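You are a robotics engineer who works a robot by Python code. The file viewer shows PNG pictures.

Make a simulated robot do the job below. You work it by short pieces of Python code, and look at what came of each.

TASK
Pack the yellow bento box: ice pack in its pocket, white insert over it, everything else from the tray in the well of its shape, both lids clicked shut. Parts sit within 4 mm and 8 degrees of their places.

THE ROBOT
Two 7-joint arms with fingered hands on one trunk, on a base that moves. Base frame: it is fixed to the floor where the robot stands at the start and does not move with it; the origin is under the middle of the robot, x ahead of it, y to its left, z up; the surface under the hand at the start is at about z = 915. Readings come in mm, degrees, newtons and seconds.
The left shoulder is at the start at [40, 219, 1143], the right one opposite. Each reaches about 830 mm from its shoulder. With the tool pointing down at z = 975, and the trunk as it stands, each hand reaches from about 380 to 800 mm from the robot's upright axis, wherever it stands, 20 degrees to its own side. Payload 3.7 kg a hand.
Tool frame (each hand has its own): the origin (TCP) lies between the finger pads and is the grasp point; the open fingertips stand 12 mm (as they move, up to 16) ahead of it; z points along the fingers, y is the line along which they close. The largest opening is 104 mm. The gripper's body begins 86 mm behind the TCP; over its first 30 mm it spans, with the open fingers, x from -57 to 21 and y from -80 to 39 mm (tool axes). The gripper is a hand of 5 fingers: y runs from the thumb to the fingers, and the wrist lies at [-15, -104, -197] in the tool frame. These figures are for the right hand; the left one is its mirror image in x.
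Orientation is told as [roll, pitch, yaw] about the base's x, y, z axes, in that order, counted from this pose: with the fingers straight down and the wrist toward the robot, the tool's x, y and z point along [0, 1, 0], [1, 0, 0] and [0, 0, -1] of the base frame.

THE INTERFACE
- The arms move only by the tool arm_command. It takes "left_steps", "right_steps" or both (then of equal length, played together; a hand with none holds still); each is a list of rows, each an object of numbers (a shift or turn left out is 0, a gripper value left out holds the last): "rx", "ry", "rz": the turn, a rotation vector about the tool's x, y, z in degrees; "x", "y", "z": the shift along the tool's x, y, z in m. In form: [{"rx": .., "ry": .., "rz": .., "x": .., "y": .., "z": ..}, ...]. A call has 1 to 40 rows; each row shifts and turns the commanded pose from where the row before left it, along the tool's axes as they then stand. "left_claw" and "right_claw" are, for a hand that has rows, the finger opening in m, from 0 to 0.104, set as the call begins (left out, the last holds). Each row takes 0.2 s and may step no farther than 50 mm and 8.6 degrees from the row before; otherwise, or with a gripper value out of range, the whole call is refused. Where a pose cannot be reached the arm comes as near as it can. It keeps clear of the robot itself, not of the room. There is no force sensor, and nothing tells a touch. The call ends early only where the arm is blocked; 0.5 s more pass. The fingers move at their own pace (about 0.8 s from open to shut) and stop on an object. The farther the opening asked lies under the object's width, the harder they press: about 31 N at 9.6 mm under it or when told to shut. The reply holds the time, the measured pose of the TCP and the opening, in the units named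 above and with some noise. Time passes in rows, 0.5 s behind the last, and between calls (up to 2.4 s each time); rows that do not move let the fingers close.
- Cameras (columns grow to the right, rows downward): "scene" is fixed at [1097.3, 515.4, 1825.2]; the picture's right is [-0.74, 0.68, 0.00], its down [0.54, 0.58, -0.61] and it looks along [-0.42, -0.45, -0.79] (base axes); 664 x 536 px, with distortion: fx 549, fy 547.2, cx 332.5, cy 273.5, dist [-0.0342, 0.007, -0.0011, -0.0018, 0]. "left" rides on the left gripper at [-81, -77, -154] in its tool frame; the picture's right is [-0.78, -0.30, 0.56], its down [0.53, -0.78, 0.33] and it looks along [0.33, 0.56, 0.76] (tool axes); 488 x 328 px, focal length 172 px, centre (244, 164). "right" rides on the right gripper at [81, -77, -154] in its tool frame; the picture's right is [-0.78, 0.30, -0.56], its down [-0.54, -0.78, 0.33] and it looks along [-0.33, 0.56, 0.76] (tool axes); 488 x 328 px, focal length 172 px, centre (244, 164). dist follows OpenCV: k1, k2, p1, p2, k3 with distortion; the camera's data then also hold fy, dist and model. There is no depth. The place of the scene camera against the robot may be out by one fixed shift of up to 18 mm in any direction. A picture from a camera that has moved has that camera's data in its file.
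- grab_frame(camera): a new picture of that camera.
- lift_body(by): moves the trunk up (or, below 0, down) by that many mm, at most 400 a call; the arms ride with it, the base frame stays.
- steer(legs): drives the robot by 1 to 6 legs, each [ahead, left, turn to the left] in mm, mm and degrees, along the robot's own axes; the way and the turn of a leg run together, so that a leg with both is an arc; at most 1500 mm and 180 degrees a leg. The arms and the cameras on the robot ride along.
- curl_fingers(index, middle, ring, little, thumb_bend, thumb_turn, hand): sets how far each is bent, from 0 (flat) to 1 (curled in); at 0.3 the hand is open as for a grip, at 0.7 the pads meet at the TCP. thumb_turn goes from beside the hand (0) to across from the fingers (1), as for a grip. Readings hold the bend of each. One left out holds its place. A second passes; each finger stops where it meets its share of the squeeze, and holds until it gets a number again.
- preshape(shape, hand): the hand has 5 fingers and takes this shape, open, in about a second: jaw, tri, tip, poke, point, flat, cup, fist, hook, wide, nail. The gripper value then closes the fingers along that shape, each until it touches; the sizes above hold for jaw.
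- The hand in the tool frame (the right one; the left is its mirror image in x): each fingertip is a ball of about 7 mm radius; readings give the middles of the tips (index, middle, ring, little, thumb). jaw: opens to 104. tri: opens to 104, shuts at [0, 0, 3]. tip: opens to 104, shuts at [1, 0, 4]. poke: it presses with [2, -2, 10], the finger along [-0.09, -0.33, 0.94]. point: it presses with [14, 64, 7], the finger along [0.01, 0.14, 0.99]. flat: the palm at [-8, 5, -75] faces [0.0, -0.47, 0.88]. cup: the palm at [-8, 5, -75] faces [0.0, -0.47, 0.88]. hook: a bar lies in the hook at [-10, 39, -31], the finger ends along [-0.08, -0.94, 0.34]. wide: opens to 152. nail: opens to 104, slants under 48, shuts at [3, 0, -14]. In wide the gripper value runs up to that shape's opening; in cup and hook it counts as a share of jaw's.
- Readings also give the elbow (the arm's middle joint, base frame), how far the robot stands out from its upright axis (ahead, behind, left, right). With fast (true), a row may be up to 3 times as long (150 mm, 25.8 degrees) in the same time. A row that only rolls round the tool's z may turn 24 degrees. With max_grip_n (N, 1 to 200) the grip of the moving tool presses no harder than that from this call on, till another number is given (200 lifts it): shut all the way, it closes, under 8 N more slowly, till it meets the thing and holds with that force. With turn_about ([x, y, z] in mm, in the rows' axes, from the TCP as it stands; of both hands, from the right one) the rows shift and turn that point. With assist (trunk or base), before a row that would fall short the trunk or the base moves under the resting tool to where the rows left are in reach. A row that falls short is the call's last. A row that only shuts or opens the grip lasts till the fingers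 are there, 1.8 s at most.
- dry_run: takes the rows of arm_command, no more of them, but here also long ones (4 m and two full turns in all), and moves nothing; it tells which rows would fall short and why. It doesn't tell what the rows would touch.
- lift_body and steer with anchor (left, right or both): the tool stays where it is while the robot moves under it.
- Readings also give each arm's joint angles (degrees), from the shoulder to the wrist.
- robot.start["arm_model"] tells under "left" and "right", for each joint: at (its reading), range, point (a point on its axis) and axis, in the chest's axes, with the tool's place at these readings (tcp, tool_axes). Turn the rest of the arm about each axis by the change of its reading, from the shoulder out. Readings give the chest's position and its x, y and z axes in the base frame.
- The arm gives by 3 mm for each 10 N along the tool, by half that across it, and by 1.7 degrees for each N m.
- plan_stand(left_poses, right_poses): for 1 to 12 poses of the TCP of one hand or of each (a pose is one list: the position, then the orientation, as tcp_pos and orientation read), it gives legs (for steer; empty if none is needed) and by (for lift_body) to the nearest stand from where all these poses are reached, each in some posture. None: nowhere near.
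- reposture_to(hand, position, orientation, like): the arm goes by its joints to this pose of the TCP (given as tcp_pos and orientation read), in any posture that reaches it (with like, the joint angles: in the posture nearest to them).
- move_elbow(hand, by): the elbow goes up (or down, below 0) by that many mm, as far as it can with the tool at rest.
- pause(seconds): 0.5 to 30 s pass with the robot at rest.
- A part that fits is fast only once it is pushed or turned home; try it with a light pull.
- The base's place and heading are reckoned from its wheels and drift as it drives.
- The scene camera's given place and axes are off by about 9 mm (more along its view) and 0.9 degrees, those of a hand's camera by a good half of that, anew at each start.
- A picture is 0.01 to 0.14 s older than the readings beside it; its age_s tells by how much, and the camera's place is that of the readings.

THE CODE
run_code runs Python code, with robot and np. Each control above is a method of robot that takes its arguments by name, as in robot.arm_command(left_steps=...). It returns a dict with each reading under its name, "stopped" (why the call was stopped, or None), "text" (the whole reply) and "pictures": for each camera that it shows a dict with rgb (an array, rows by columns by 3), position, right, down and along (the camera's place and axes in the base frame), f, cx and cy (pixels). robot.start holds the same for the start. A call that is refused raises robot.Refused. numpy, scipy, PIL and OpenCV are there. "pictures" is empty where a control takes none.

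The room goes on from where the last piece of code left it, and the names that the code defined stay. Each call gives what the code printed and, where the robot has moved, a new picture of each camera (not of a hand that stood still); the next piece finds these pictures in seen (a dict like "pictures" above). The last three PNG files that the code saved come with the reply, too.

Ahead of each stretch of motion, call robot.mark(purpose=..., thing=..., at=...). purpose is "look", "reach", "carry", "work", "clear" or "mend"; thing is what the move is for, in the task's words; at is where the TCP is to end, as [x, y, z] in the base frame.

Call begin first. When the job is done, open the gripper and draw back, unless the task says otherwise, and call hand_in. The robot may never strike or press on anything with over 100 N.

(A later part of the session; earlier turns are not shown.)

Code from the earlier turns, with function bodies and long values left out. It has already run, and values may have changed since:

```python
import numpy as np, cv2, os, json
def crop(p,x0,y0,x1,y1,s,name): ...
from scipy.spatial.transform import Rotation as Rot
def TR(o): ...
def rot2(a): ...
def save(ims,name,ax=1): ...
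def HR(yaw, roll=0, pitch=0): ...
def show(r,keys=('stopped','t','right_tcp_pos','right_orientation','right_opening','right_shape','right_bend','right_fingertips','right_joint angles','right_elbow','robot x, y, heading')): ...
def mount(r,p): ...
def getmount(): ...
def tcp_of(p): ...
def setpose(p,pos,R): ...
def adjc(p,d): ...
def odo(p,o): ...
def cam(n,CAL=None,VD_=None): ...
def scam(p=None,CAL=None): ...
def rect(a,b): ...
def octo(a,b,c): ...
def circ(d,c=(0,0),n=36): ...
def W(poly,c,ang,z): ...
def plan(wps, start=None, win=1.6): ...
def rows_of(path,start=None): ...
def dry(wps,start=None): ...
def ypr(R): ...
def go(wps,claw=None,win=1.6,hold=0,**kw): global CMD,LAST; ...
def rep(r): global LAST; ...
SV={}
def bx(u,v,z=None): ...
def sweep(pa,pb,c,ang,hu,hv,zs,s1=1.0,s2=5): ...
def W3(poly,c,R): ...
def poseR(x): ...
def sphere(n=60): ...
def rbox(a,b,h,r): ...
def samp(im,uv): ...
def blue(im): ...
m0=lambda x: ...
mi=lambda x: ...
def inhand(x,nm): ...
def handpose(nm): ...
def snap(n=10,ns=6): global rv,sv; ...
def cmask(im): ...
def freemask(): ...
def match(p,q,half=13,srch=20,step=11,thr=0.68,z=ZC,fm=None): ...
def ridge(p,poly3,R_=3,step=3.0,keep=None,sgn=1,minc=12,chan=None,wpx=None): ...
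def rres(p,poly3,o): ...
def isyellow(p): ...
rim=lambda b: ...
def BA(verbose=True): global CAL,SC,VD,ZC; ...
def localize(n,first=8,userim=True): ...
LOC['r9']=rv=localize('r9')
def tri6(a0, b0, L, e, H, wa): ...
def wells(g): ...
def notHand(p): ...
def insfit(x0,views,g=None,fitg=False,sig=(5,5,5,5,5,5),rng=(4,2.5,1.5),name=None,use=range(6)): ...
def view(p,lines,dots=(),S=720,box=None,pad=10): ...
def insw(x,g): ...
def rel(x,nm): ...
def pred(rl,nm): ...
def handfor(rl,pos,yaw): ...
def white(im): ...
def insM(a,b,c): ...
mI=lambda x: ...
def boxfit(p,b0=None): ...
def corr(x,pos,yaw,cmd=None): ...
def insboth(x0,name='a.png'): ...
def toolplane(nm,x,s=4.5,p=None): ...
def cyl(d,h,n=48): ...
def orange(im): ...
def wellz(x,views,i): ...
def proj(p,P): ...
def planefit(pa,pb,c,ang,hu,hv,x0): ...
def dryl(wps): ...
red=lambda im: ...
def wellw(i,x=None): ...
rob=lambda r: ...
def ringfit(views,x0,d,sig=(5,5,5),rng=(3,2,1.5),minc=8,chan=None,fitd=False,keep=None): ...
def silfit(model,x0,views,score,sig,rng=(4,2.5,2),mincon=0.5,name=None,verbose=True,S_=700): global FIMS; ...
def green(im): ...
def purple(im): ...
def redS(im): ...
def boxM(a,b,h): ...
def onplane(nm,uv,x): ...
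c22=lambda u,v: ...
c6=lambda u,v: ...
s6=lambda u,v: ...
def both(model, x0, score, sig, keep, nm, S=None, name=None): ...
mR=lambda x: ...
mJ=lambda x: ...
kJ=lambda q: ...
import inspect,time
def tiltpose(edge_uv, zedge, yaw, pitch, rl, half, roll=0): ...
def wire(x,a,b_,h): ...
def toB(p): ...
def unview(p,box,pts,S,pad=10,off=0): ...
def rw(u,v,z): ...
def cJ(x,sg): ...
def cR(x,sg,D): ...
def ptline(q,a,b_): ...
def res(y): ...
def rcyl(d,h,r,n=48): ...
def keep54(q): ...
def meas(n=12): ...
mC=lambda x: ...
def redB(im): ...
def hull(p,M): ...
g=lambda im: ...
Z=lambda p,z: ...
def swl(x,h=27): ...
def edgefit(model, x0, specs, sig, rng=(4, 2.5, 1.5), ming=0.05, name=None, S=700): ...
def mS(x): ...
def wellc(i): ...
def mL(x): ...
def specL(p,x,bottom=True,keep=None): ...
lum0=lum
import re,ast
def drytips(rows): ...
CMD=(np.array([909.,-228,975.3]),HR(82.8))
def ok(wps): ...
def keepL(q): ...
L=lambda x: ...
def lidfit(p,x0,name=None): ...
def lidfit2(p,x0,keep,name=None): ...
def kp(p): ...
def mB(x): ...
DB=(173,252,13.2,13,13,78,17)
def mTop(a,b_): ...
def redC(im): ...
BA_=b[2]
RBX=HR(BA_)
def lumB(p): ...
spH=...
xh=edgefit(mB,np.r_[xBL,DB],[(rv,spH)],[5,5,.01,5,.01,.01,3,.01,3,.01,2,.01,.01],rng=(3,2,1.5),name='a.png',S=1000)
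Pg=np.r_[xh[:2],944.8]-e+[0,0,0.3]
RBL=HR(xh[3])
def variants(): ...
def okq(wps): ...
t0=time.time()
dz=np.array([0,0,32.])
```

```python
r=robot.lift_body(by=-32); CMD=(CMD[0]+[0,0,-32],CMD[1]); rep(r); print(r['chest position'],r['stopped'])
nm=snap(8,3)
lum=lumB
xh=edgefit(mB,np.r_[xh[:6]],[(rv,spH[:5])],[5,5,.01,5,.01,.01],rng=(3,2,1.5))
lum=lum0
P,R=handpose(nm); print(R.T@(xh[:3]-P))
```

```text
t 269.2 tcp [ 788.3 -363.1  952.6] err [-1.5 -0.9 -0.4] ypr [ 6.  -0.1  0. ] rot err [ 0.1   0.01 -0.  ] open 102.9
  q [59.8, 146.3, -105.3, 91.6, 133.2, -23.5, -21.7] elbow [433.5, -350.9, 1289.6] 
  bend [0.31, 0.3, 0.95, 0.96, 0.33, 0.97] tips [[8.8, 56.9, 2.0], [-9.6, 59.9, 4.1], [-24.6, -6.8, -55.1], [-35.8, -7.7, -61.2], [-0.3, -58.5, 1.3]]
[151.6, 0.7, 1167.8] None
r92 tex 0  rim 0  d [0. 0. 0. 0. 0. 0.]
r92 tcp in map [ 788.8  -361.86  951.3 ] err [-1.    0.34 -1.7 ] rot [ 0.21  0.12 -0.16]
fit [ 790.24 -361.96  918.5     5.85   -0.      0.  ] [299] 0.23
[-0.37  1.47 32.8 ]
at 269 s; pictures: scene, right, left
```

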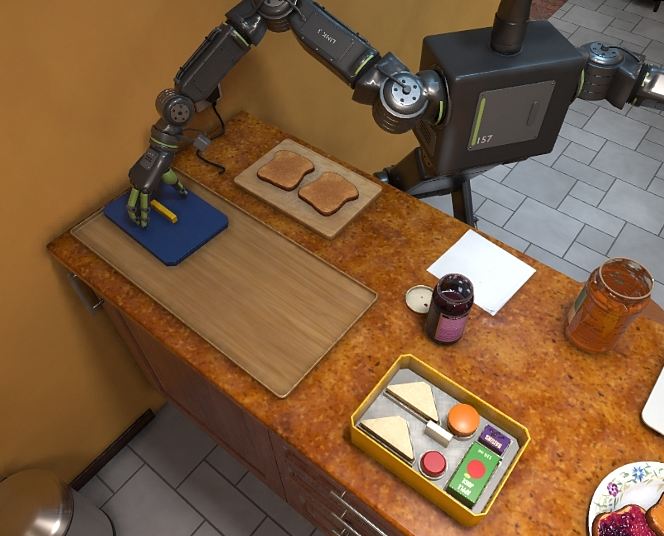

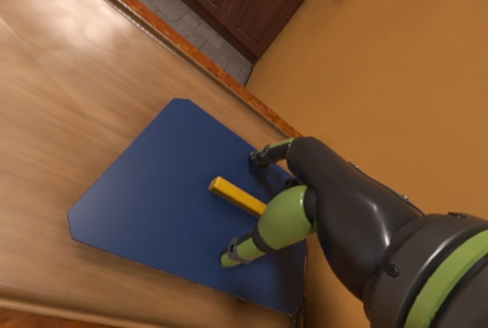

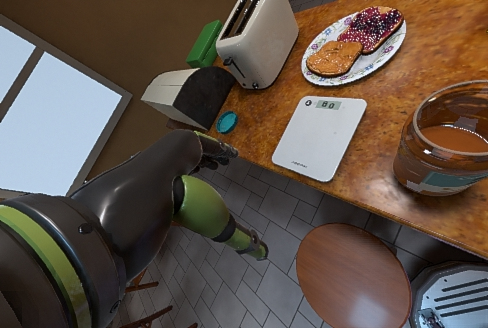

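```python
Pg=CMD[0]+[1.7,-0.1,-6.2]; RBL=HR(5.95)
go([(Pg,RBL,2.5)],claw=24,win=1.0)
go([],claw=0,hold=1,max_grip_n=12)
nm=snap(10,6); nmG=nm
lum=lumB
xh=edgefit(mB,np.r_[xh[:6]],[(rv,spH[:5])],[5,5,.01,5,.01,.01],rng=(3,2,1.5),name='a.png',S=900)
lum=lum0
rlB=rel(xh,nm); print(rlB[0],Rot.from_matrix(TR([0,0,0])@rlB[1]).as_euler('xyz',degrees=True))
```

```text
t 270.5 tcp [ 789.6 -361.4  945. ] err [-1.9  0.9 -1.8] ypr [ 6.  -0.1  0. ] rot err [0.1  0.01 0.05] open 33.3
  q [60.3, 145.5, -106.1, 91.2, 132.9, -22.9, -21.7] elbow [434.4, -350.1, 1289.5] 
  bend [0.59, 0.58, 0.95, 0.96, 0.54, 1.0] tips [[7.6, 21.0, 3.2], [-9.2, 22.4, 4.2], [-24.6, -6.8, -55.1], [-35.8, -7.7, -61.2], [0.3, -26.3, 2.5]]
t 271.7 tcp [ 789.8 -362.1  946.4] err [-1.7  0.2 -0.4] ypr [ 6.  -0.1 -0.1] rot err [0.09 0.11 0.05] open 15.7
  q [60.4, 145.5, -106.2, 91.2, 132.9, -22.9, -21.7] elbow [434.4, -350.1, 1289.5] 
  bend [0.67, 0.66, 0.95, 0.97, 0.63, 1.0] tips [[8.1, 11.4, 4.4], [-9.6, 13.6, 4.2], [-24.6, -6.8, -55.1], [-36.0, -8.7, -63.2], [0.1, -15.2, 1.8]]
r93 tex 0  rim 0  d [0. 0. 0. 0. 0. 0.]
r93 tcp in map [ 789.27 -362.14  944.15] err [-2.23  0.16 -2.65] rot [ 0.16  0.14 -0.08]
fit [ 787.04 -363.15  918.5     5.91   -0.      0.  ] [312] 0.26
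[-0.85 -2.26 25.65] [-0.18 -0.12  0.04]
at 272 s; pictures: scene, right, a.png
```

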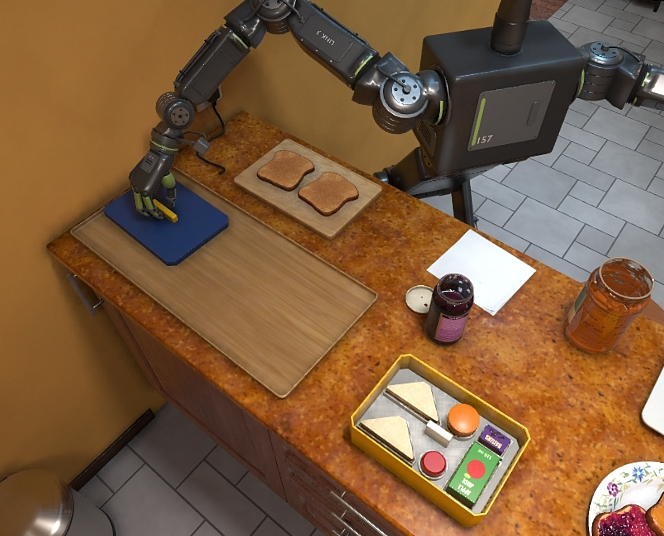

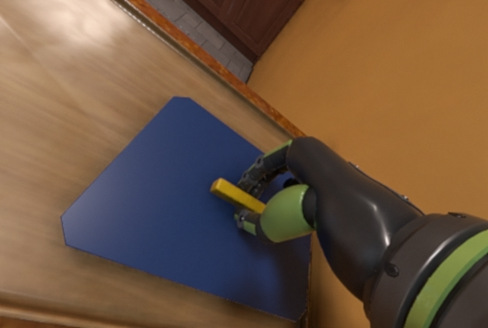

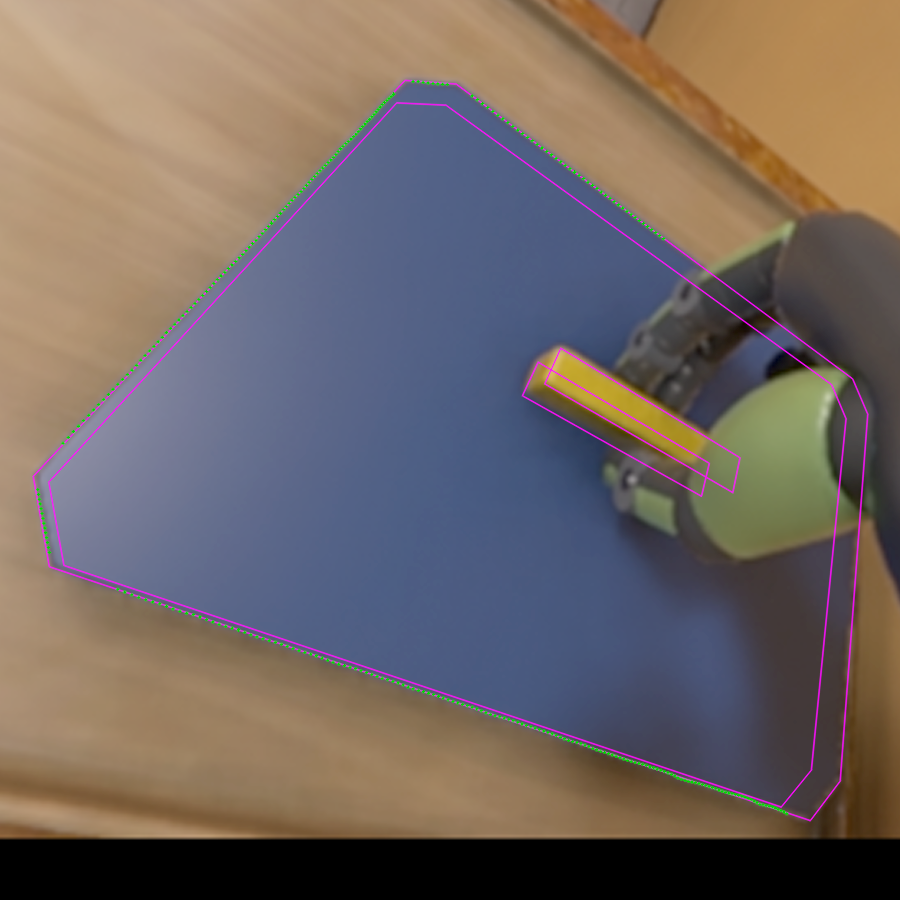

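```python
robot.mark(purpose='carry',thing='blue lid',at=[float(v) for v in bx(0,0,998)])
go([(Pg+[0,0,6],RBL,3),(Pg+[0,5,26],RBL,8)])
nm=snap(10,6)
lum=lumB
xp=pred(rlB,nm)
x=edgefit(mB,xp,[(rv,spH[:5])],[5,5,5,5,5,5],rng=(6,4,2,1.5),name='a.png',S=900)
lum=lum0
print(xp,x-xp)
```

```text
t 273.6 tcp [ 791.4 -357.9  972.9] err [-0.1 -0.6  0.1] ypr [ 6.  -0.1  0. ] rot err [0.1  0.01 0.05] open 11.9
  q [54.2, 146.8, -103.4, 92.0, 141.7, -23.5, -26.2] elbow [434.4, -340.3, 1308.4] 
  bend [0.68, 0.67, 1.0, 1.0, 0.65, 1.0] tips [[8.1, 11.4, 4.4], [-9.1, 11.3, 2.6], [-24.9, -4.8, -64.6], [-36.7, -5.9, -69.8], [-0.7, -12.5, 2.5]]
r94 tex 0  rim 0  d [0. 0. 0. 0. 0. 0.]
r94 tcp in map [ 790.03 -358.88  971.83] err [-1.47 -1.58 -0.97] rot [ 0.2  -0.   -0.04]
fit [ 788.98 -360.61  947.22    7.42    0.49    2.01] [309] 0.16
[ 787.87 -359.87  946.18    5.95    0.02   -0.15] [ 1.11 -0.73  1.04  1.47  0.48  2.16]
at 274 s; pictures: scene, right, a.png
```

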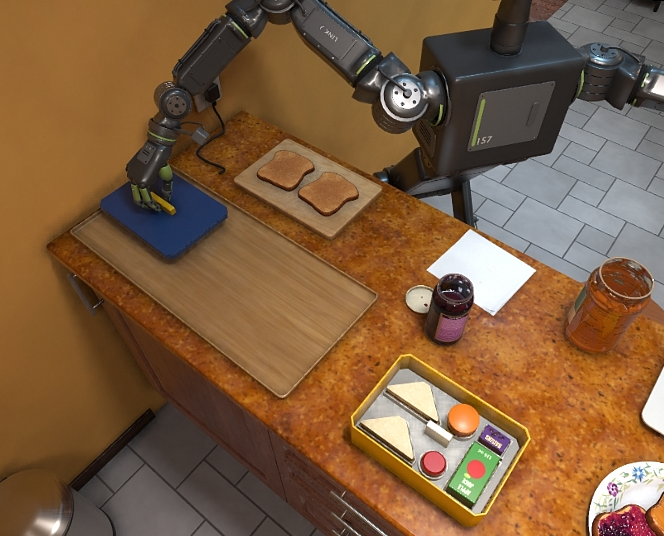

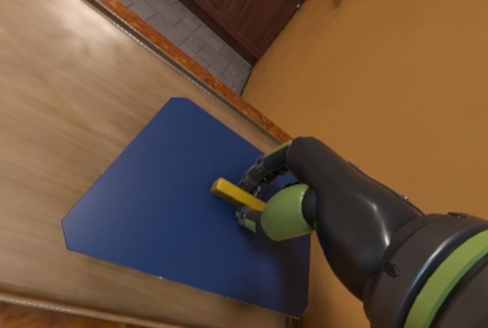

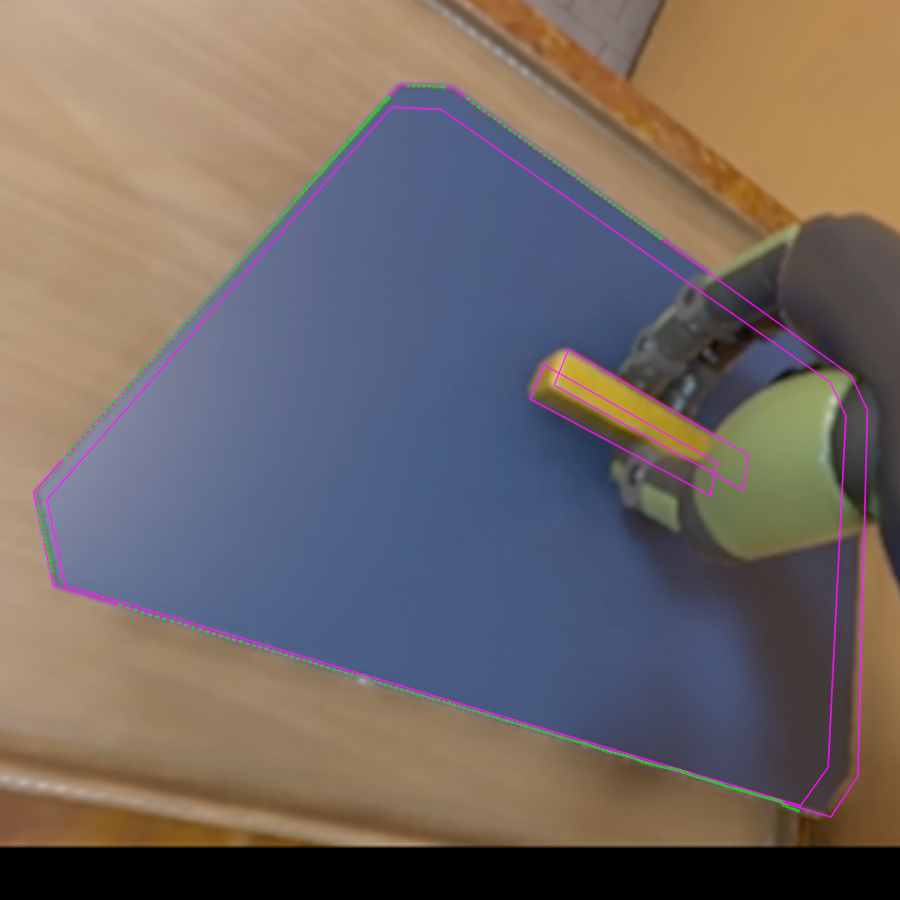

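```python
rlB=rel(x,nm)
PB,RB_=handfor(rlB,bx(0,0,972),BA_); print(PB,ypr(RB_))
wps=[(CMD[0]+[18,42,14],RBL,16),([865,-220,992],HR(7),28),([860,50,1028],RB_,34),(PB+[18,-40,44],RB_,30),(PB+[0,0,30],RB_,13)]
if ok(wps+[(PB+[0,0,-20],RB_,25)]):
    go(wps); nm=snap(12,10); xp=pred(rlB,nm); print(xp,toB(xp[:3]))
    save([g(view(p,list(mB(xp).values()),S=900,pad=25)) for p in (rv,sv)],'a.png')
```

```text
[744.64 394.82 996.62] [7.5  0.25 2.05]
33 rows; right hand would fall short: row 33 (row 33: joint 1, 2 at its end (1 is at the shoulder); short by 9.0 mm and 0.0 degrees; another posture of the arm reaches the last pose; with assist the robot looks for a place from which the rows are in reach)
at 274 s; pictures: scene
```

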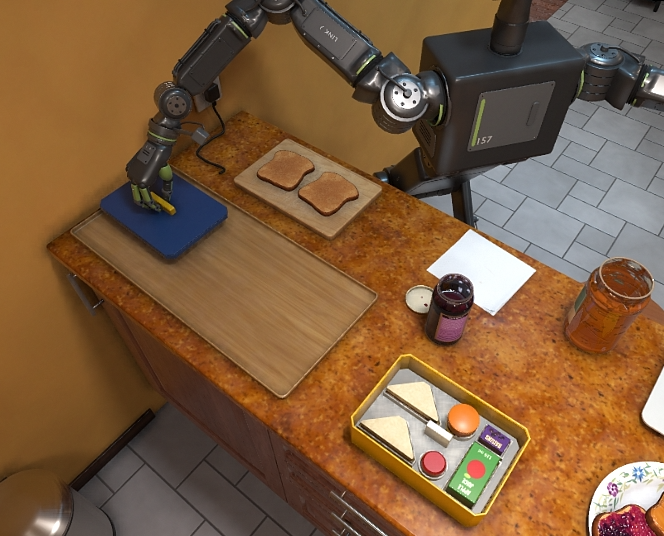

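```python
for (xm,ym,zm,x2,y2_,z2,v) in [(865,-220,992,860,50,1028,28),(900,-200,975,920,0,975,36),(930,-220,975,945,0,975,40),(900,-200,975,900,100,990,36),(880,-200,975,860,-50,975,36),(950,-250,975,960,-50,975,45)]:
    w=[(CMD[0]+[18,42,8],RBL,20),([xm,ym,zm],HR(7),v),([x2,y2_,z2],RB_,v),([830,150,1030],RB_,40),(PB+[18,-40,44],RB_,40),(PB+[0,0,30],RB_,20)]
    print(xm,ym,zm,x2,y2_,z2,v,okq(w+[(PB+[0,0,-40],RB_,45)]), okq(w+[(PB+[0,0,-8],RB_,45)]))
```

```text
865 -220 992 860 50 1028 28 row 29/30 joint 1, 2 at  9.0 OK 29
900 -200 975 920 0 975 36 row 27/28 joint 1, 2 at  11.0 OK 27
930 -220 975 945 0 975 40 row 27/28 joint 1, 2 at  11.0 OK 27
900 -200 975 900 100 990 36 row 27/28 joint 1, 2 at  10.0 OK 28
880 -200 975 860 -50 975 36 row 12/27 joint 2, 5 at  6.0 row 12/26 joint 2, 5 at  11.0
950 -250 975 960 -50 975 45 row 27/28 joint 1, 2 at  11.0 OK 27
at 274 s; pictures: scene
```

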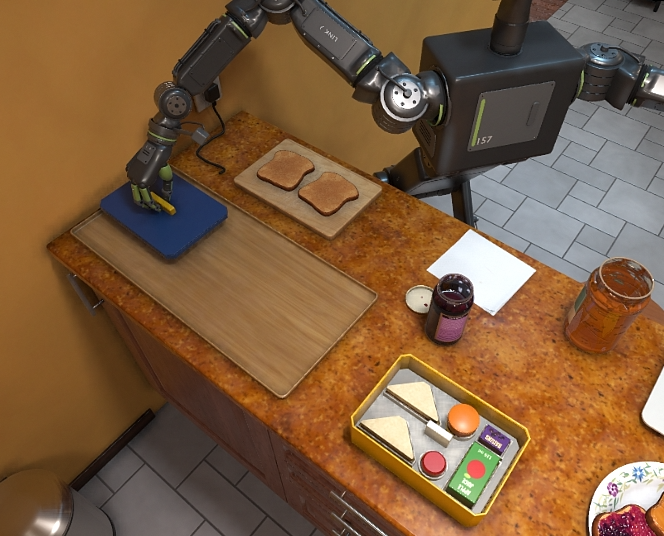

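```python
wps=[(CMD[0]+[18,42,14],RBL,16),([865,-220,992],HR(7),28),([855,50,1028],RB_,34),(PB+[16,-45,46],RB_,30),(PB+[0,0,44],RB_,14)]
if ok(wps):
    go(wps)
    nm=snap(6,4); xp=pred(rlB,nm); print(xp,toB(xp[:3]))
    save([g(view(p,list(mB(xp).values()),S=900,pad=25)) for p in (rv,sv)],'a.png')
```

```text
31 rows; every row is in reach
t 281.2 tcp [ 743.5  396.6 1039.9] err [-1.14  1.78 -0.72] ypr [7.4 0.  2. ] rot err [ 0.24  0.08 -0.09] open 11.0
  q [-61.8, 146.2, 52.7, 73.7, 78.6, -77.2, 92.7] elbow [624.0, 72.0, 1285.2] 
  bend [0.67, 0.68, 1.0, 1.0, 0.65, 1.0] tips [[8.1, 11.4, 4.4], [-9.1, 11.3, 2.6], [-24.9, -4.8, -64.6], [-36.7, -5.9, -69.8], [-0.7, -12.5, 2.5]]
r95 tex 20 0.16 rim 0  d [-0.07 -1.41  1.11  0.02 -0.01  0.07]
r95 tcp in map [ 745.59  396.73 1038.27] err [ 0.95  1.91 -2.36] rot [ 0.25  0.1  -0.07]
[ 745.43  395.01 1013.64    8.92    0.26    0.06] [1.21 1.85]
at 281 s; pictures: scene, right, a.png
```

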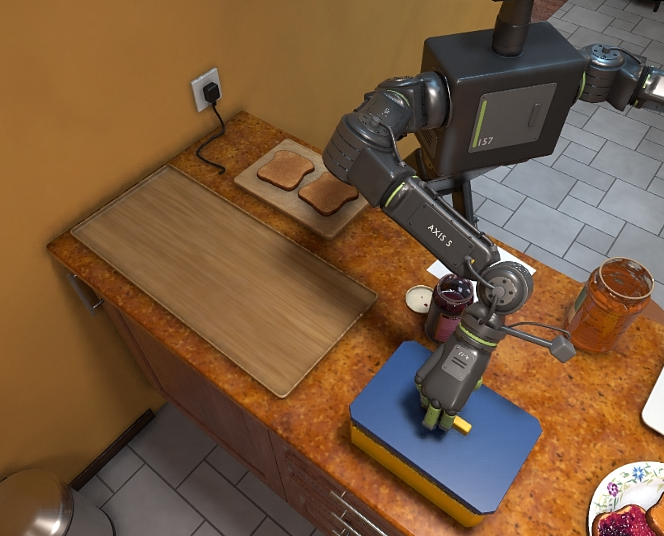

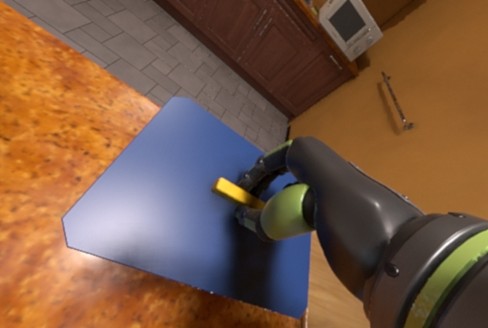

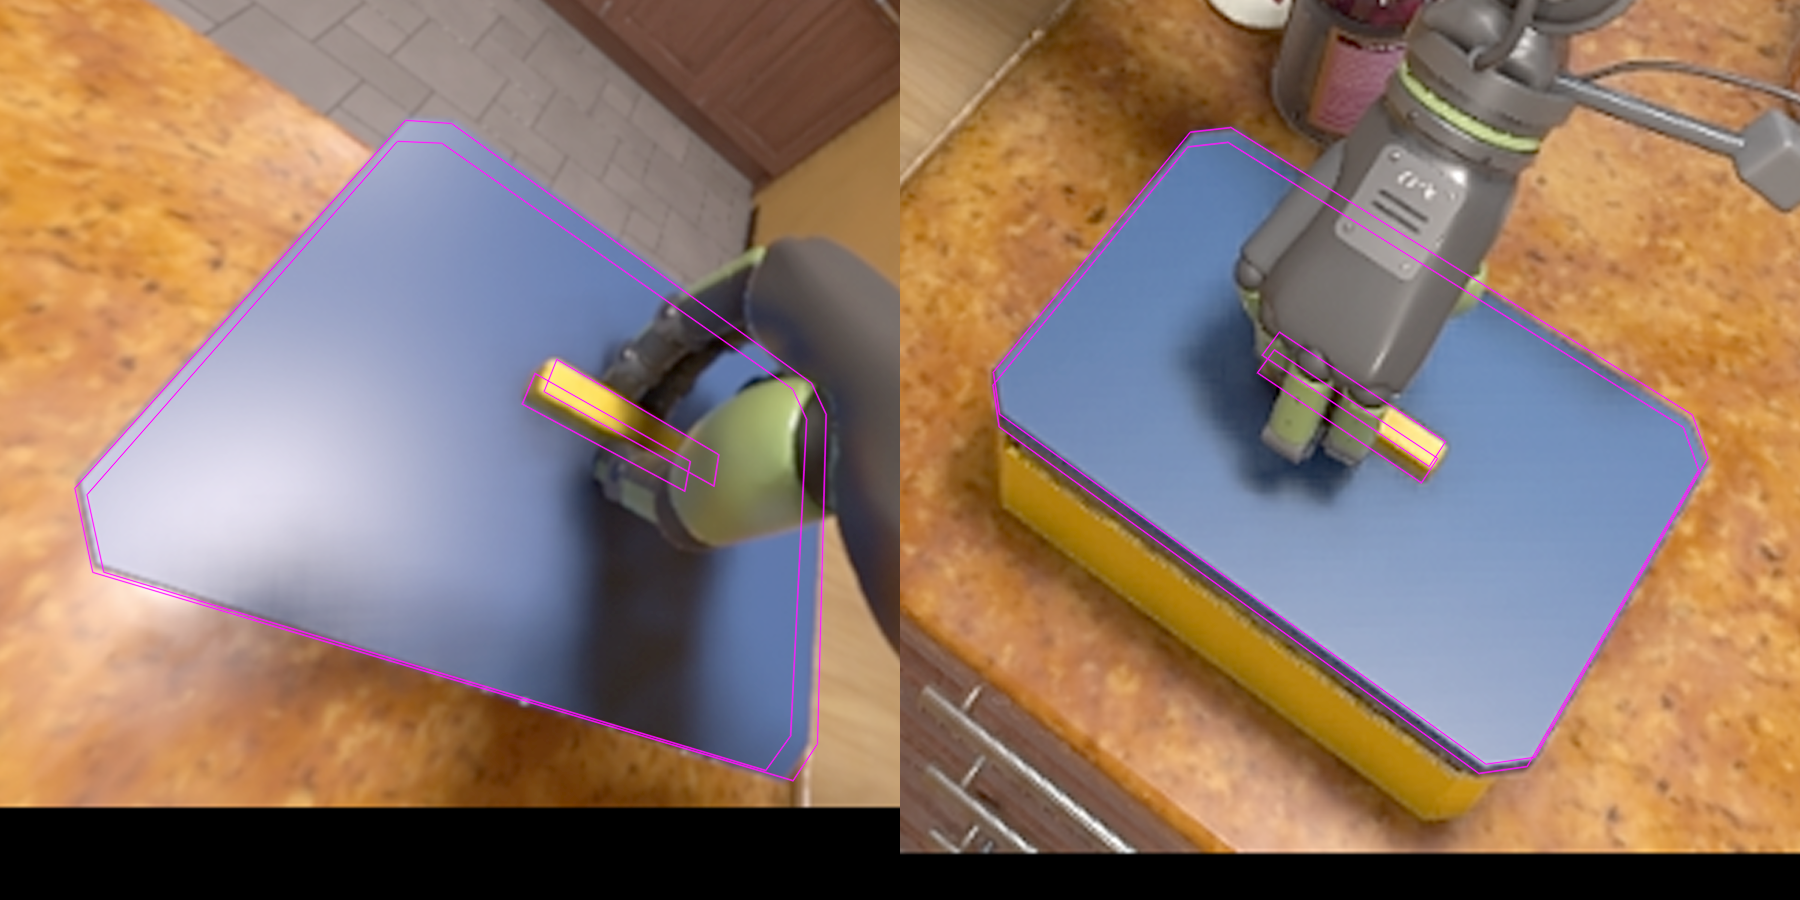

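```python
r=robot.lift_body(by=-22); CMD=(CMD[0]+[0,0,-22],CMD[1]); rep(r); print(r['chest position'],r['stopped'])
nm=snap(12,14); xp=pred(rlB,nm); print(xp,toB(xp[:3]))
def lumY(p): im=p['rgb'].astype(np.float32); return ((im[...,2]-im[...,0])/255*2).astype(np.float32)
lum=lumY
spS=[('tR',.05,.95,2),('tN-',.2,.8,2),('tN',.03,.2,2),('tN',.68,.97,2),('tN+',.2,.8,2),('tL',.05,.95,2),('bF',.03,.97,2),('bF+',.2,.8,2)]
xs=edgefit(mB,np.r_[xp,DB],[(sv,spS)],[5,5,1,5,.01,.01,3,3,3,.01,.01,.01,.01],rng=(2.5,1.5),name='a.png',S=1100)
xr_=edgefit(mB,xp,[(rv,spH[:5])],[5,5,5,5,5,5],rng=(3,2,1.5))
lum=lum0
print(toB(xs[:3]),xs[3]-BA_,toB(xr_[:3]),xr_[3]-BA_)
```

```text
t 282.2 tcp [ 745.1  394.3 1017.8] err [ 0.46 -0.52 -0.82] ypr [7.4 0.  2. ] rot err [ 0.24  0.08 -0.09] open 11.0
  q [-61.6, 146.1, 52.6, 73.8, 78.6, -77.2, 92.7] elbow [623.6, 74.6, 1262.1] 
  bend [0.67, 0.68, 1.0, 1.0, 0.65, 1.0] tips [[8.1, 11.4, 4.4], [-9.1, 11.3, 2.6], [-24.9, -4.8, -64.6], [-36.7, -5.9, -69.8], [-0.7, -12.5, 2.5]]
[153.3, 3.4, 1143.6] None
r96 tex 18 0.11 rim 0  d [-0.15 -1.49  0.83  0.06 -0.01  0.02]
r96 tcp in map [ 746.11  395.47 1017.44] err [ 1.47  0.65 -1.18] rot [ 0.27  0.03 -0.  ]
[745.98 393.75 992.81   8.98   0.27  -0.01] [1.56 0.53]
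fit [747.03 394.7  992.8    8.18   0.27  -0.01 172.65 252.43  14.24  13.
  13.    78.    17.  ] [262] 0.1
fit [745.91 394.24 992.55   8.43   0.09  -1.39] [312] 0.2
[2.75 1.3 ] -0.808854310066069 [1.57 1.02] -0.557311550519449
at 282 s; pictures: scene, right, left, a.png
```

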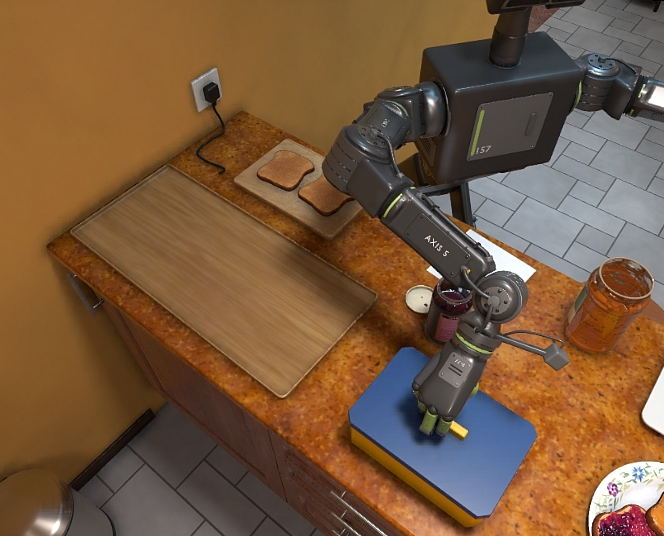

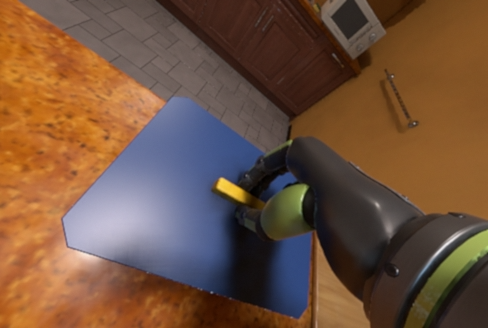

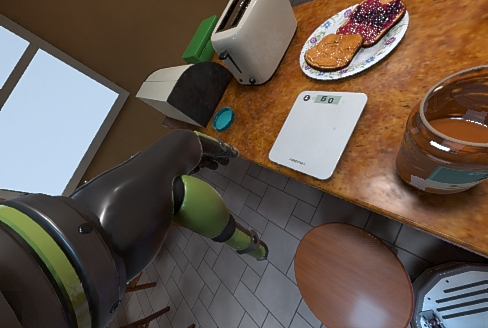

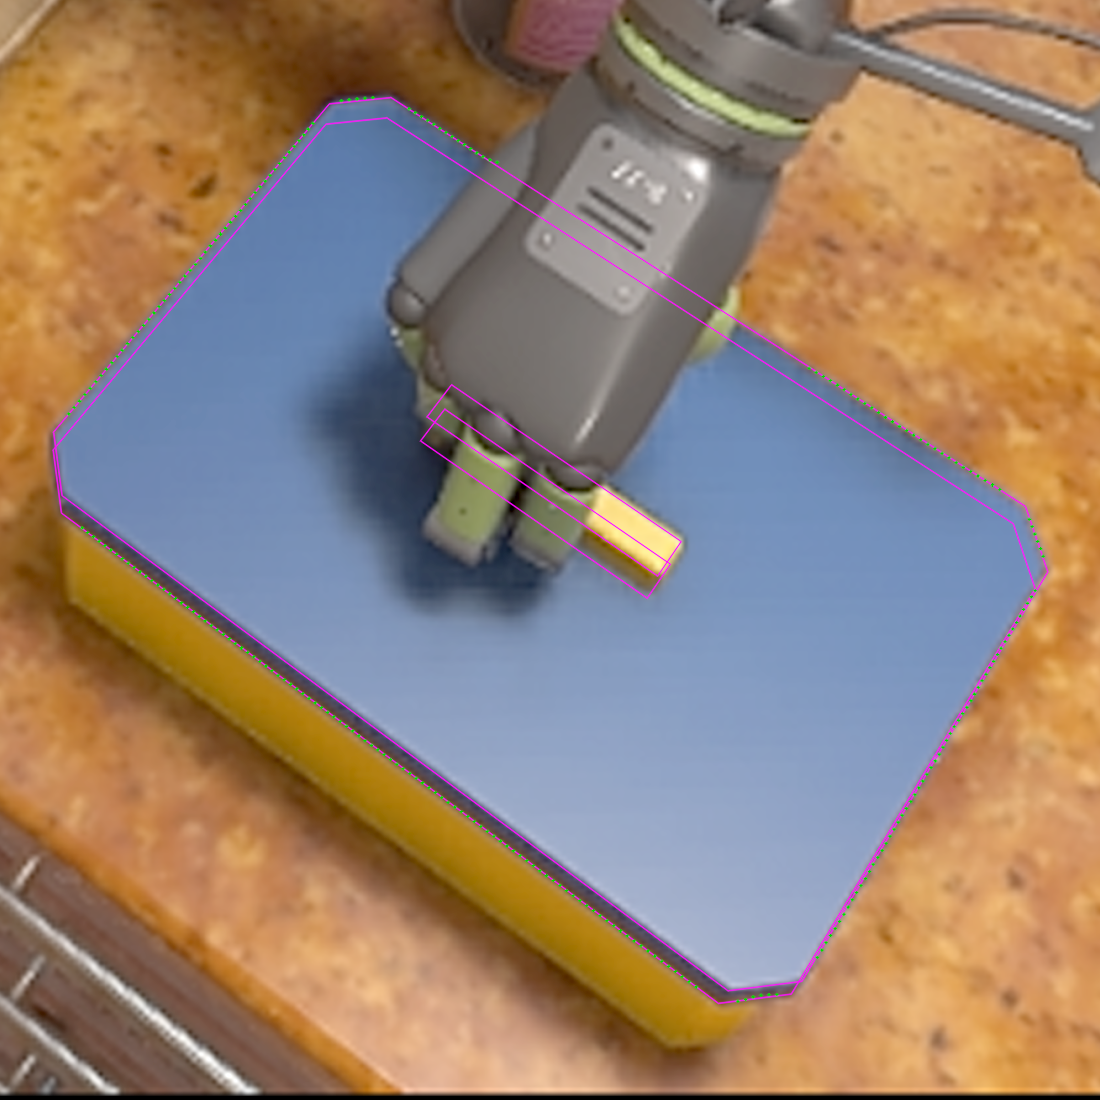

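```python
DB=(172.8,252.4,14.2,13,13,78,17)
def lidpose(x0,name=None,wz=1.0):
    global lum
    lum=lumY
    a=edgefit(mB,x0,[(rv,spH[:5])],[5,5,5,5,5,5],rng=(3,2,1.5))
    x=edgefit(mB,a,[(sv,spS)],[9,9,.01,5,.01,.01],rng=(2.5,1.5),name=name,S=1000)
    y=edgefit(mB,a,[(sv,spS)],[9,9,9,5,5,5],rng=(2.5,1.5))
    lum=lum0
    for t,v in (('hand',a),('scene',x),('scene free',y)): print(t,toB(v[:3]),'z %.1f dyaw %.2f'%(v[2],v[3]-BA_),v[4:6])
    return x
x=lidpose(xp)
Pn,Rn=corr(x,bx(0,0,984.5),BA_); print(Pn-CMD[0],ypr(Rn))
go([(np.r_[Pn[:2],CMD[0][2]-4],Rn,3,1),(Pn,Rn,3)],win=1.2)
nm=snap(12,14)
x=lidpose(np.r_[bx(0,0,984.5),BA_,0,0],'a.png')
```

```text
fit [745.79 393.96 992.82   8.46   0.31  -1.23] [310] 0.25
fit [747.46 394.78 992.82   8.27   0.31  -1.23] [261] 0.24
fit [746.84 394.67 992.4    8.31  -0.12  -0.05] [262] 0.11
hand [1.41 0.76] z 992.8 dyaw -0.53 [ 0.31 -1.23]
scene [3.18 1.31] z 992.8 dyaw -0.71 [ 0.31 -1.23]
scene free [2.56 1.3 ] z 992.4 dyaw -0.68 [-0.12 -0.05]
[-2.41 -1.6  -8.27] [8.21 0.57 0.82]
t 283.3 tcp [ 742.5  393.6 1009.9] err [ 0.27  0.38 -0.45] ypr [8.2 0.6 0.7] rot err [-0.05  0.11 -0.01] open 11.0
  q [-62.3, 145.9, 52.8, 73.7, 79.4, -76.7, 91.7] elbow [627.0, 72.6, 1260.4] 
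  bend [0.67, 0.68, 1.0, 1.0, 0.65, 1.0] tips [[8.1, 11.4, 4.4], [-9.1, 11.3, 2.6], [-24.9, -4.8, -64.6], [-36.7, -5.9, -69.8], [-0.7, -12.5, 2.5]]
r97 tex 23 0.14 rim 0  d [-0.45 -2.    1.87  0.05  0.02 -0.04]
r97 tcp in map [ 743.37  394.88 1009.66] err [ 1.14  1.66 -0.69] rot [-0.09  0.12 -0.04]
fit [742.47 392.93 985.36   9.18  -0.21   0.31] [310] 0.28
fit [744.03 393.56 985.36   9.08  -0.21   0.32] [262] 0.26
fit [743.56 393.48 985.     9.12  -0.65   1.31] [263] 0.11
hand [-2.04  0.26] z 985.4 dyaw 0.19 [-0.21  0.31]
scene [-0.39  0.64] z 985.4 dyaw 0.09 [-0.21  0.32]
scene free [-0.87  0.64] z 985.0 dyaw 0.13 [-0.65  1.31]
at 283 s; pictures: scene, right, a.png
```

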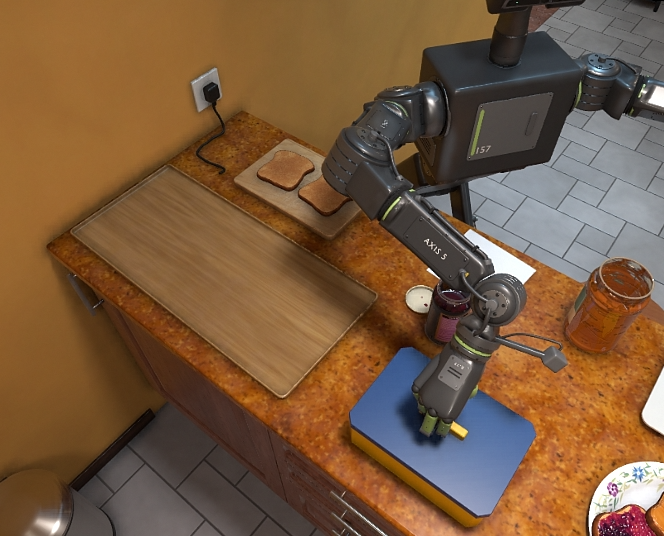

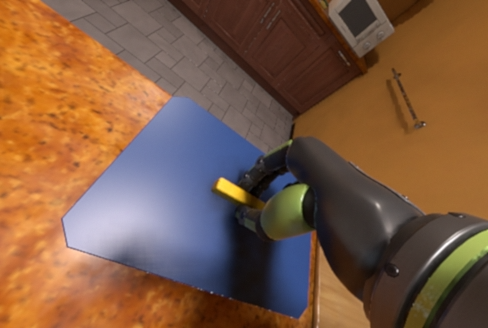

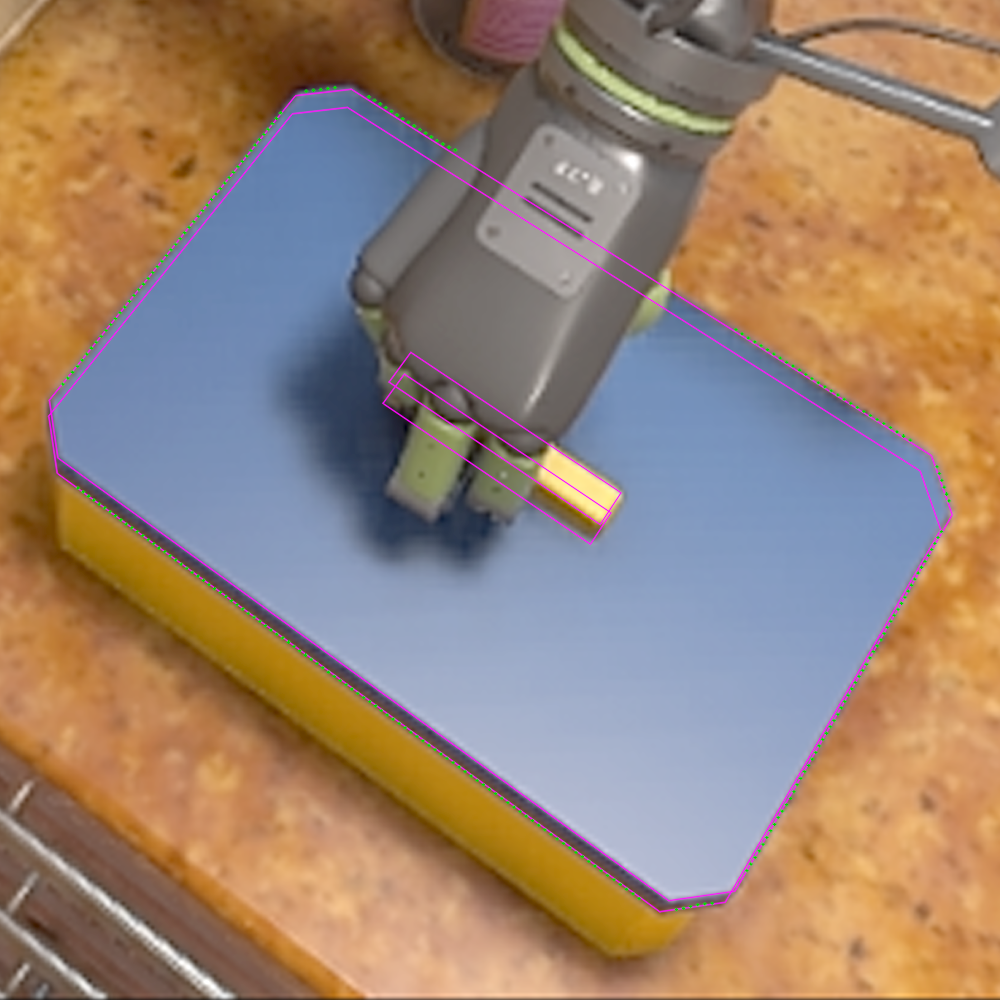

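```python
dxy=rot2(BA_)@[0.8,-0.5]; Rn=CMD[1]; C0=CMD[0]+np.r_[dxy,0]
go([(C0+[0,0,-1.5],Rn,1.5),(C0+[0,0,-8],Rn,2.5)],win=1.0)
nm=snap(10,10)
x=lidpose(np.r_[bx(0,0,977.3),BA_,0,0],'a.png')
```

```text
t 284.6 tcp [ 742.4  392.4 1000.6] err [-0.7  -0.45 -1.75] ypr [8.2 0.6 0.7] rot err [-0.05  0.11 -0.01] open 11.0
  q [-63.0, 145.7, 52.4, 74.0, 78.9, -75.9, 92.4] elbow [624.7, 73.7, 1256.3] 
  bend [0.67, 0.68, 1.0, 1.0, 0.65, 1.0] tips [[8.1, 11.4, 4.4], [-9.1, 11.3, 2.6], [-24.9, -4.8, -64.6], [-36.7, -5.9, -69.8], [-0.7, -12.5, 2.5]]
r98 tex 22 0.14 rim 0  d [ 0.23 -1.43  1.57  0.23 -0.02 -0.11]
r98 tcp in map [ 744.56  394.23 1000.14] err [ 1.46  1.38 -2.21] rot [ 0.01 -0.    0.07]
fit [743.78 392.37 976.38   9.22  -0.24   0.29] [311] 0.25
fit [744.88 392.78 976.38   9.01  -0.24   0.3 ] [259] 0.25
fit [744.43 392.7  975.92   9.03  -0.61   1.21] [260] 0.13
hand [-0.83 -0.5 ] z 976.4 dyaw 0.24 [-0.24  0.29]
scene [ 0.33 -0.26] z 976.4 dyaw 0.02 [-0.24  0.3 ]
scene free [-0.13 -0.27] z 975.9 dyaw 0.04 [-0.61  1.21]
at 285 s; pictures: scene, right, a.png
```

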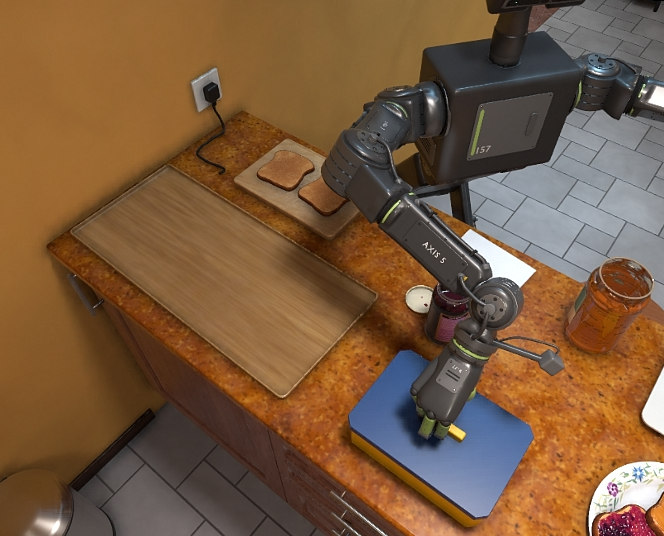

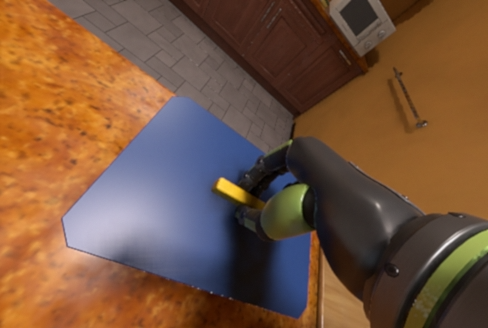

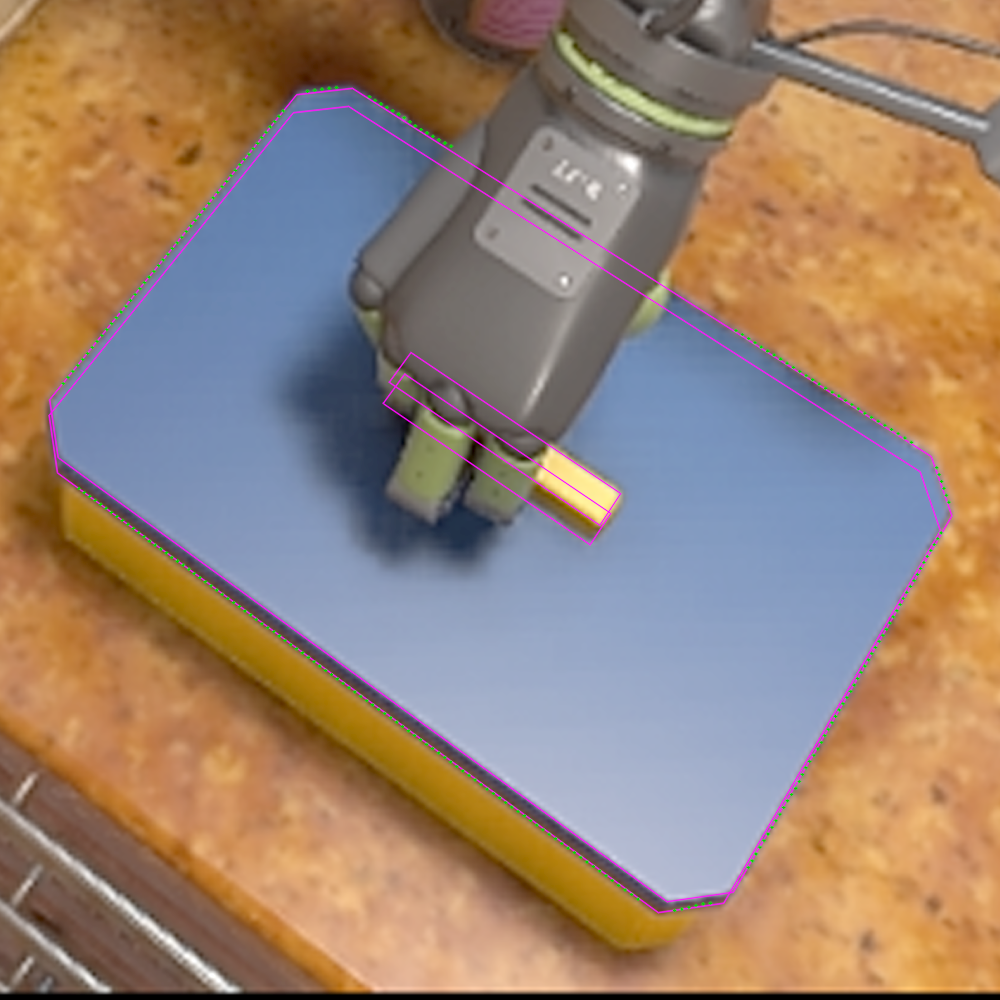

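```python
robot.mark(purpose='work',thing='blue lid',at=[float(v) for v in bx(0,0,995)])
C1=CMD[0].copy()
w=[(C1+[0,0,-15],Rn,2.5)]
if ok(w):
    go(w,win=1.0,hold=1)
    nm=snap(10,10)
    x=lidpose(np.r_[bx(0,0,973),BA_,0,0],'a.png')
```

```text
8 rows; every row is in reach
t 286.4 tcp [741.9 392.9 998.9] err [-1.2   0.05 11.55] ypr [ 8.2 -0.1  0.9] rot err [ 0.68  0.02 -0.  ] open 13.5
  q [-63.7, 145.8, 52.3, 73.6, 78.5, -74.9, 92.8] elbow [626.0, 75.2, 1256.8] 
  bend [0.68, 0.67, 1.0, 1.0, 0.64, 1.0] tips [[8.0, 10.6, 2.9], [-8.9, 12.4, 2.8], [-24.9, -4.8, -64.6], [-36.7, -5.9, -69.8], [-0.7, -12.5, 2.5]]
r99 tex 23 0.15 rim 0  d [-0.98 -2.35  0.89  0.03  0.17 -0.06]
r99 tcp in map [743.39 394.9  999.4 ] err [ 0.29  2.05 12.04] rot [ 0.43 -0.07  0.01]
fit [743.16 392.94 975.88   9.07  -0.08   0.06] [309] 0.29
fit [744.97 393.43 975.88   9.04  -0.08   0.07] [259] 0.38
fit [744.19 393.22 974.54   9.    -0.15   1.09] [259] 0.12
hand [-1.35  0.17] z 975.9 dyaw 0.09 [-0.08  0.06]
scene [0.52 0.36] z 975.9 dyaw 0.05 [-0.08  0.07]
scene free [-0.29  0.28] z 974.5 dyaw 0.01 [-0.15  1.09]
at 286 s; pictures: scene, a.png
```

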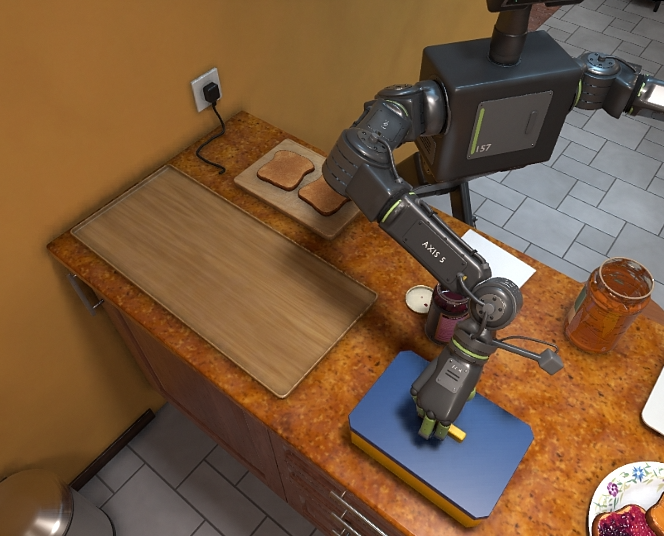

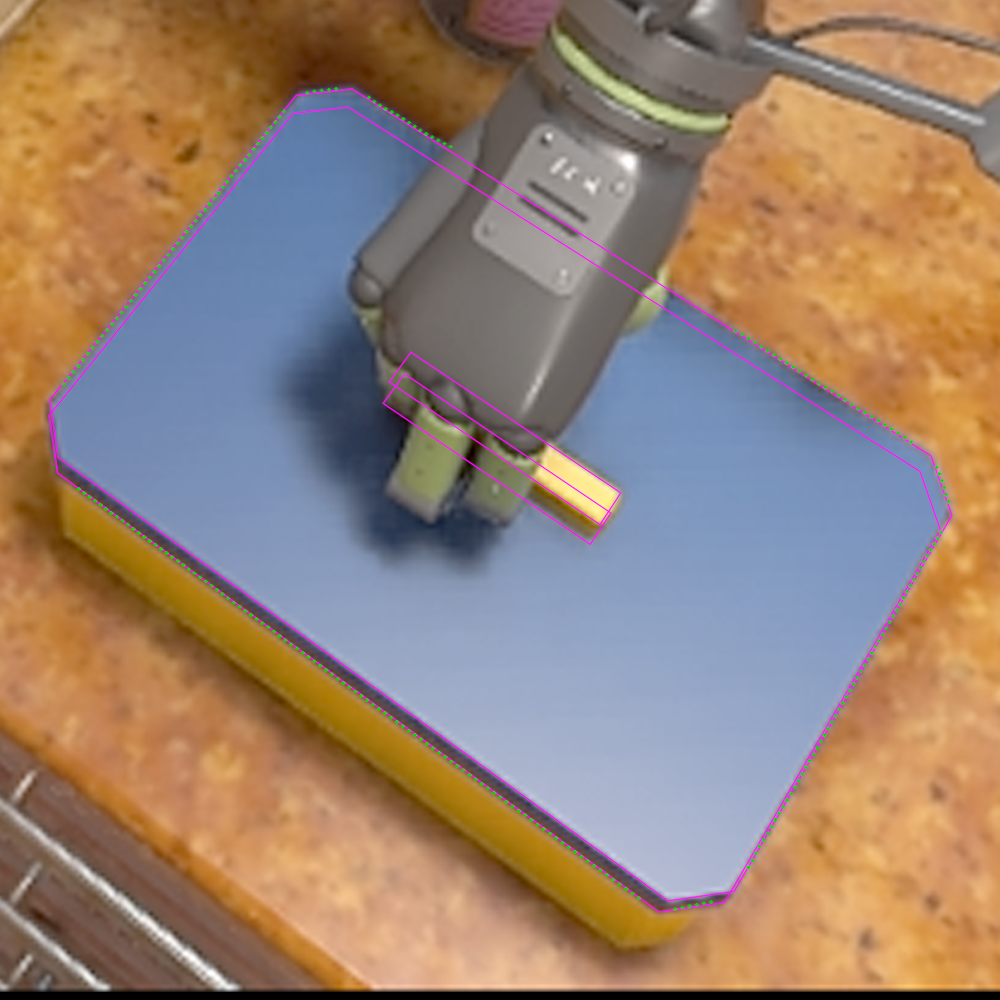

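```python
nmPress=nm
go([(C1+[0,0,-1.5],Rn,5),(C1+[0,0,5.5],Rn,2)],win=1.0)
nm=snap(10,14)
x=lidpose(np.r_[bx(0,0,979),BA_,0,0])
A=SV[nmPress]['rgb']; B=sv['rgb']
dif=np.clip(128+3*(B.astype(int)-A.astype(int)),0,255).astype(np.uint8)
crop(dif,335,335,545,536,5,'a.png')
save([g(cv2.resize(SV[n_]['rgb'][480:536,440:510],None,fx=11,fy=11,interpolation=cv2.INTER_CUBIC)) for n_ in [nmPress,nm]],'b.png')
```

```text
t 288.2 tcp [ 742.5  392.7 1006.4] err [-0.6  -0.15 -1.45] ypr [8.2 0.6 0.7] rot err [-0.05  0.11 -0.01] open 13.4
  q [-62.4, 145.9, 52.2, 73.9, 79.4, -76.1, 92.1] elbow [625.3, 74.0, 1257.9] 
  bend [0.68, 0.67, 1.0, 1.0, 0.64, 1.0] tips [[8.0, 10.6, 2.9], [-9.2, 11.1, 2.9], [-24.9, -4.8, -64.6], [-36.7, -5.9, -69.8], [-0.7, -12.5, 2.5]]
r100 tex 23 0.21 rim 0  d [-0.63 -0.99  3.27  0.1  -0.02 -0.14]
r100 tcp in map [ 744.34  394.36 1005.07] err [ 1.24  1.51 -2.78] rot [-0.02  0.12  0.08]
fit [743.66 392.89 980.71   8.89   0.58   0.14] [310] 0.26
fit [744.67 393.18 980.71   8.69   0.58   0.14] [260] 0.31
fit [744.34 393.17 981.03   8.74   0.1    1.33] [262] 0.11
hand [-0.87  0.03] z 980.7 dyaw -0.09 [0.58 0.14]
scene [0.18 0.17] z 980.7 dyaw -0.29 [0.58 0.14]
scene free [-0.15  0.21] z 981.0 dyaw -0.25 [0.1  1.33]
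at 288 s; pictures: scene, right, a.png, b.png
```

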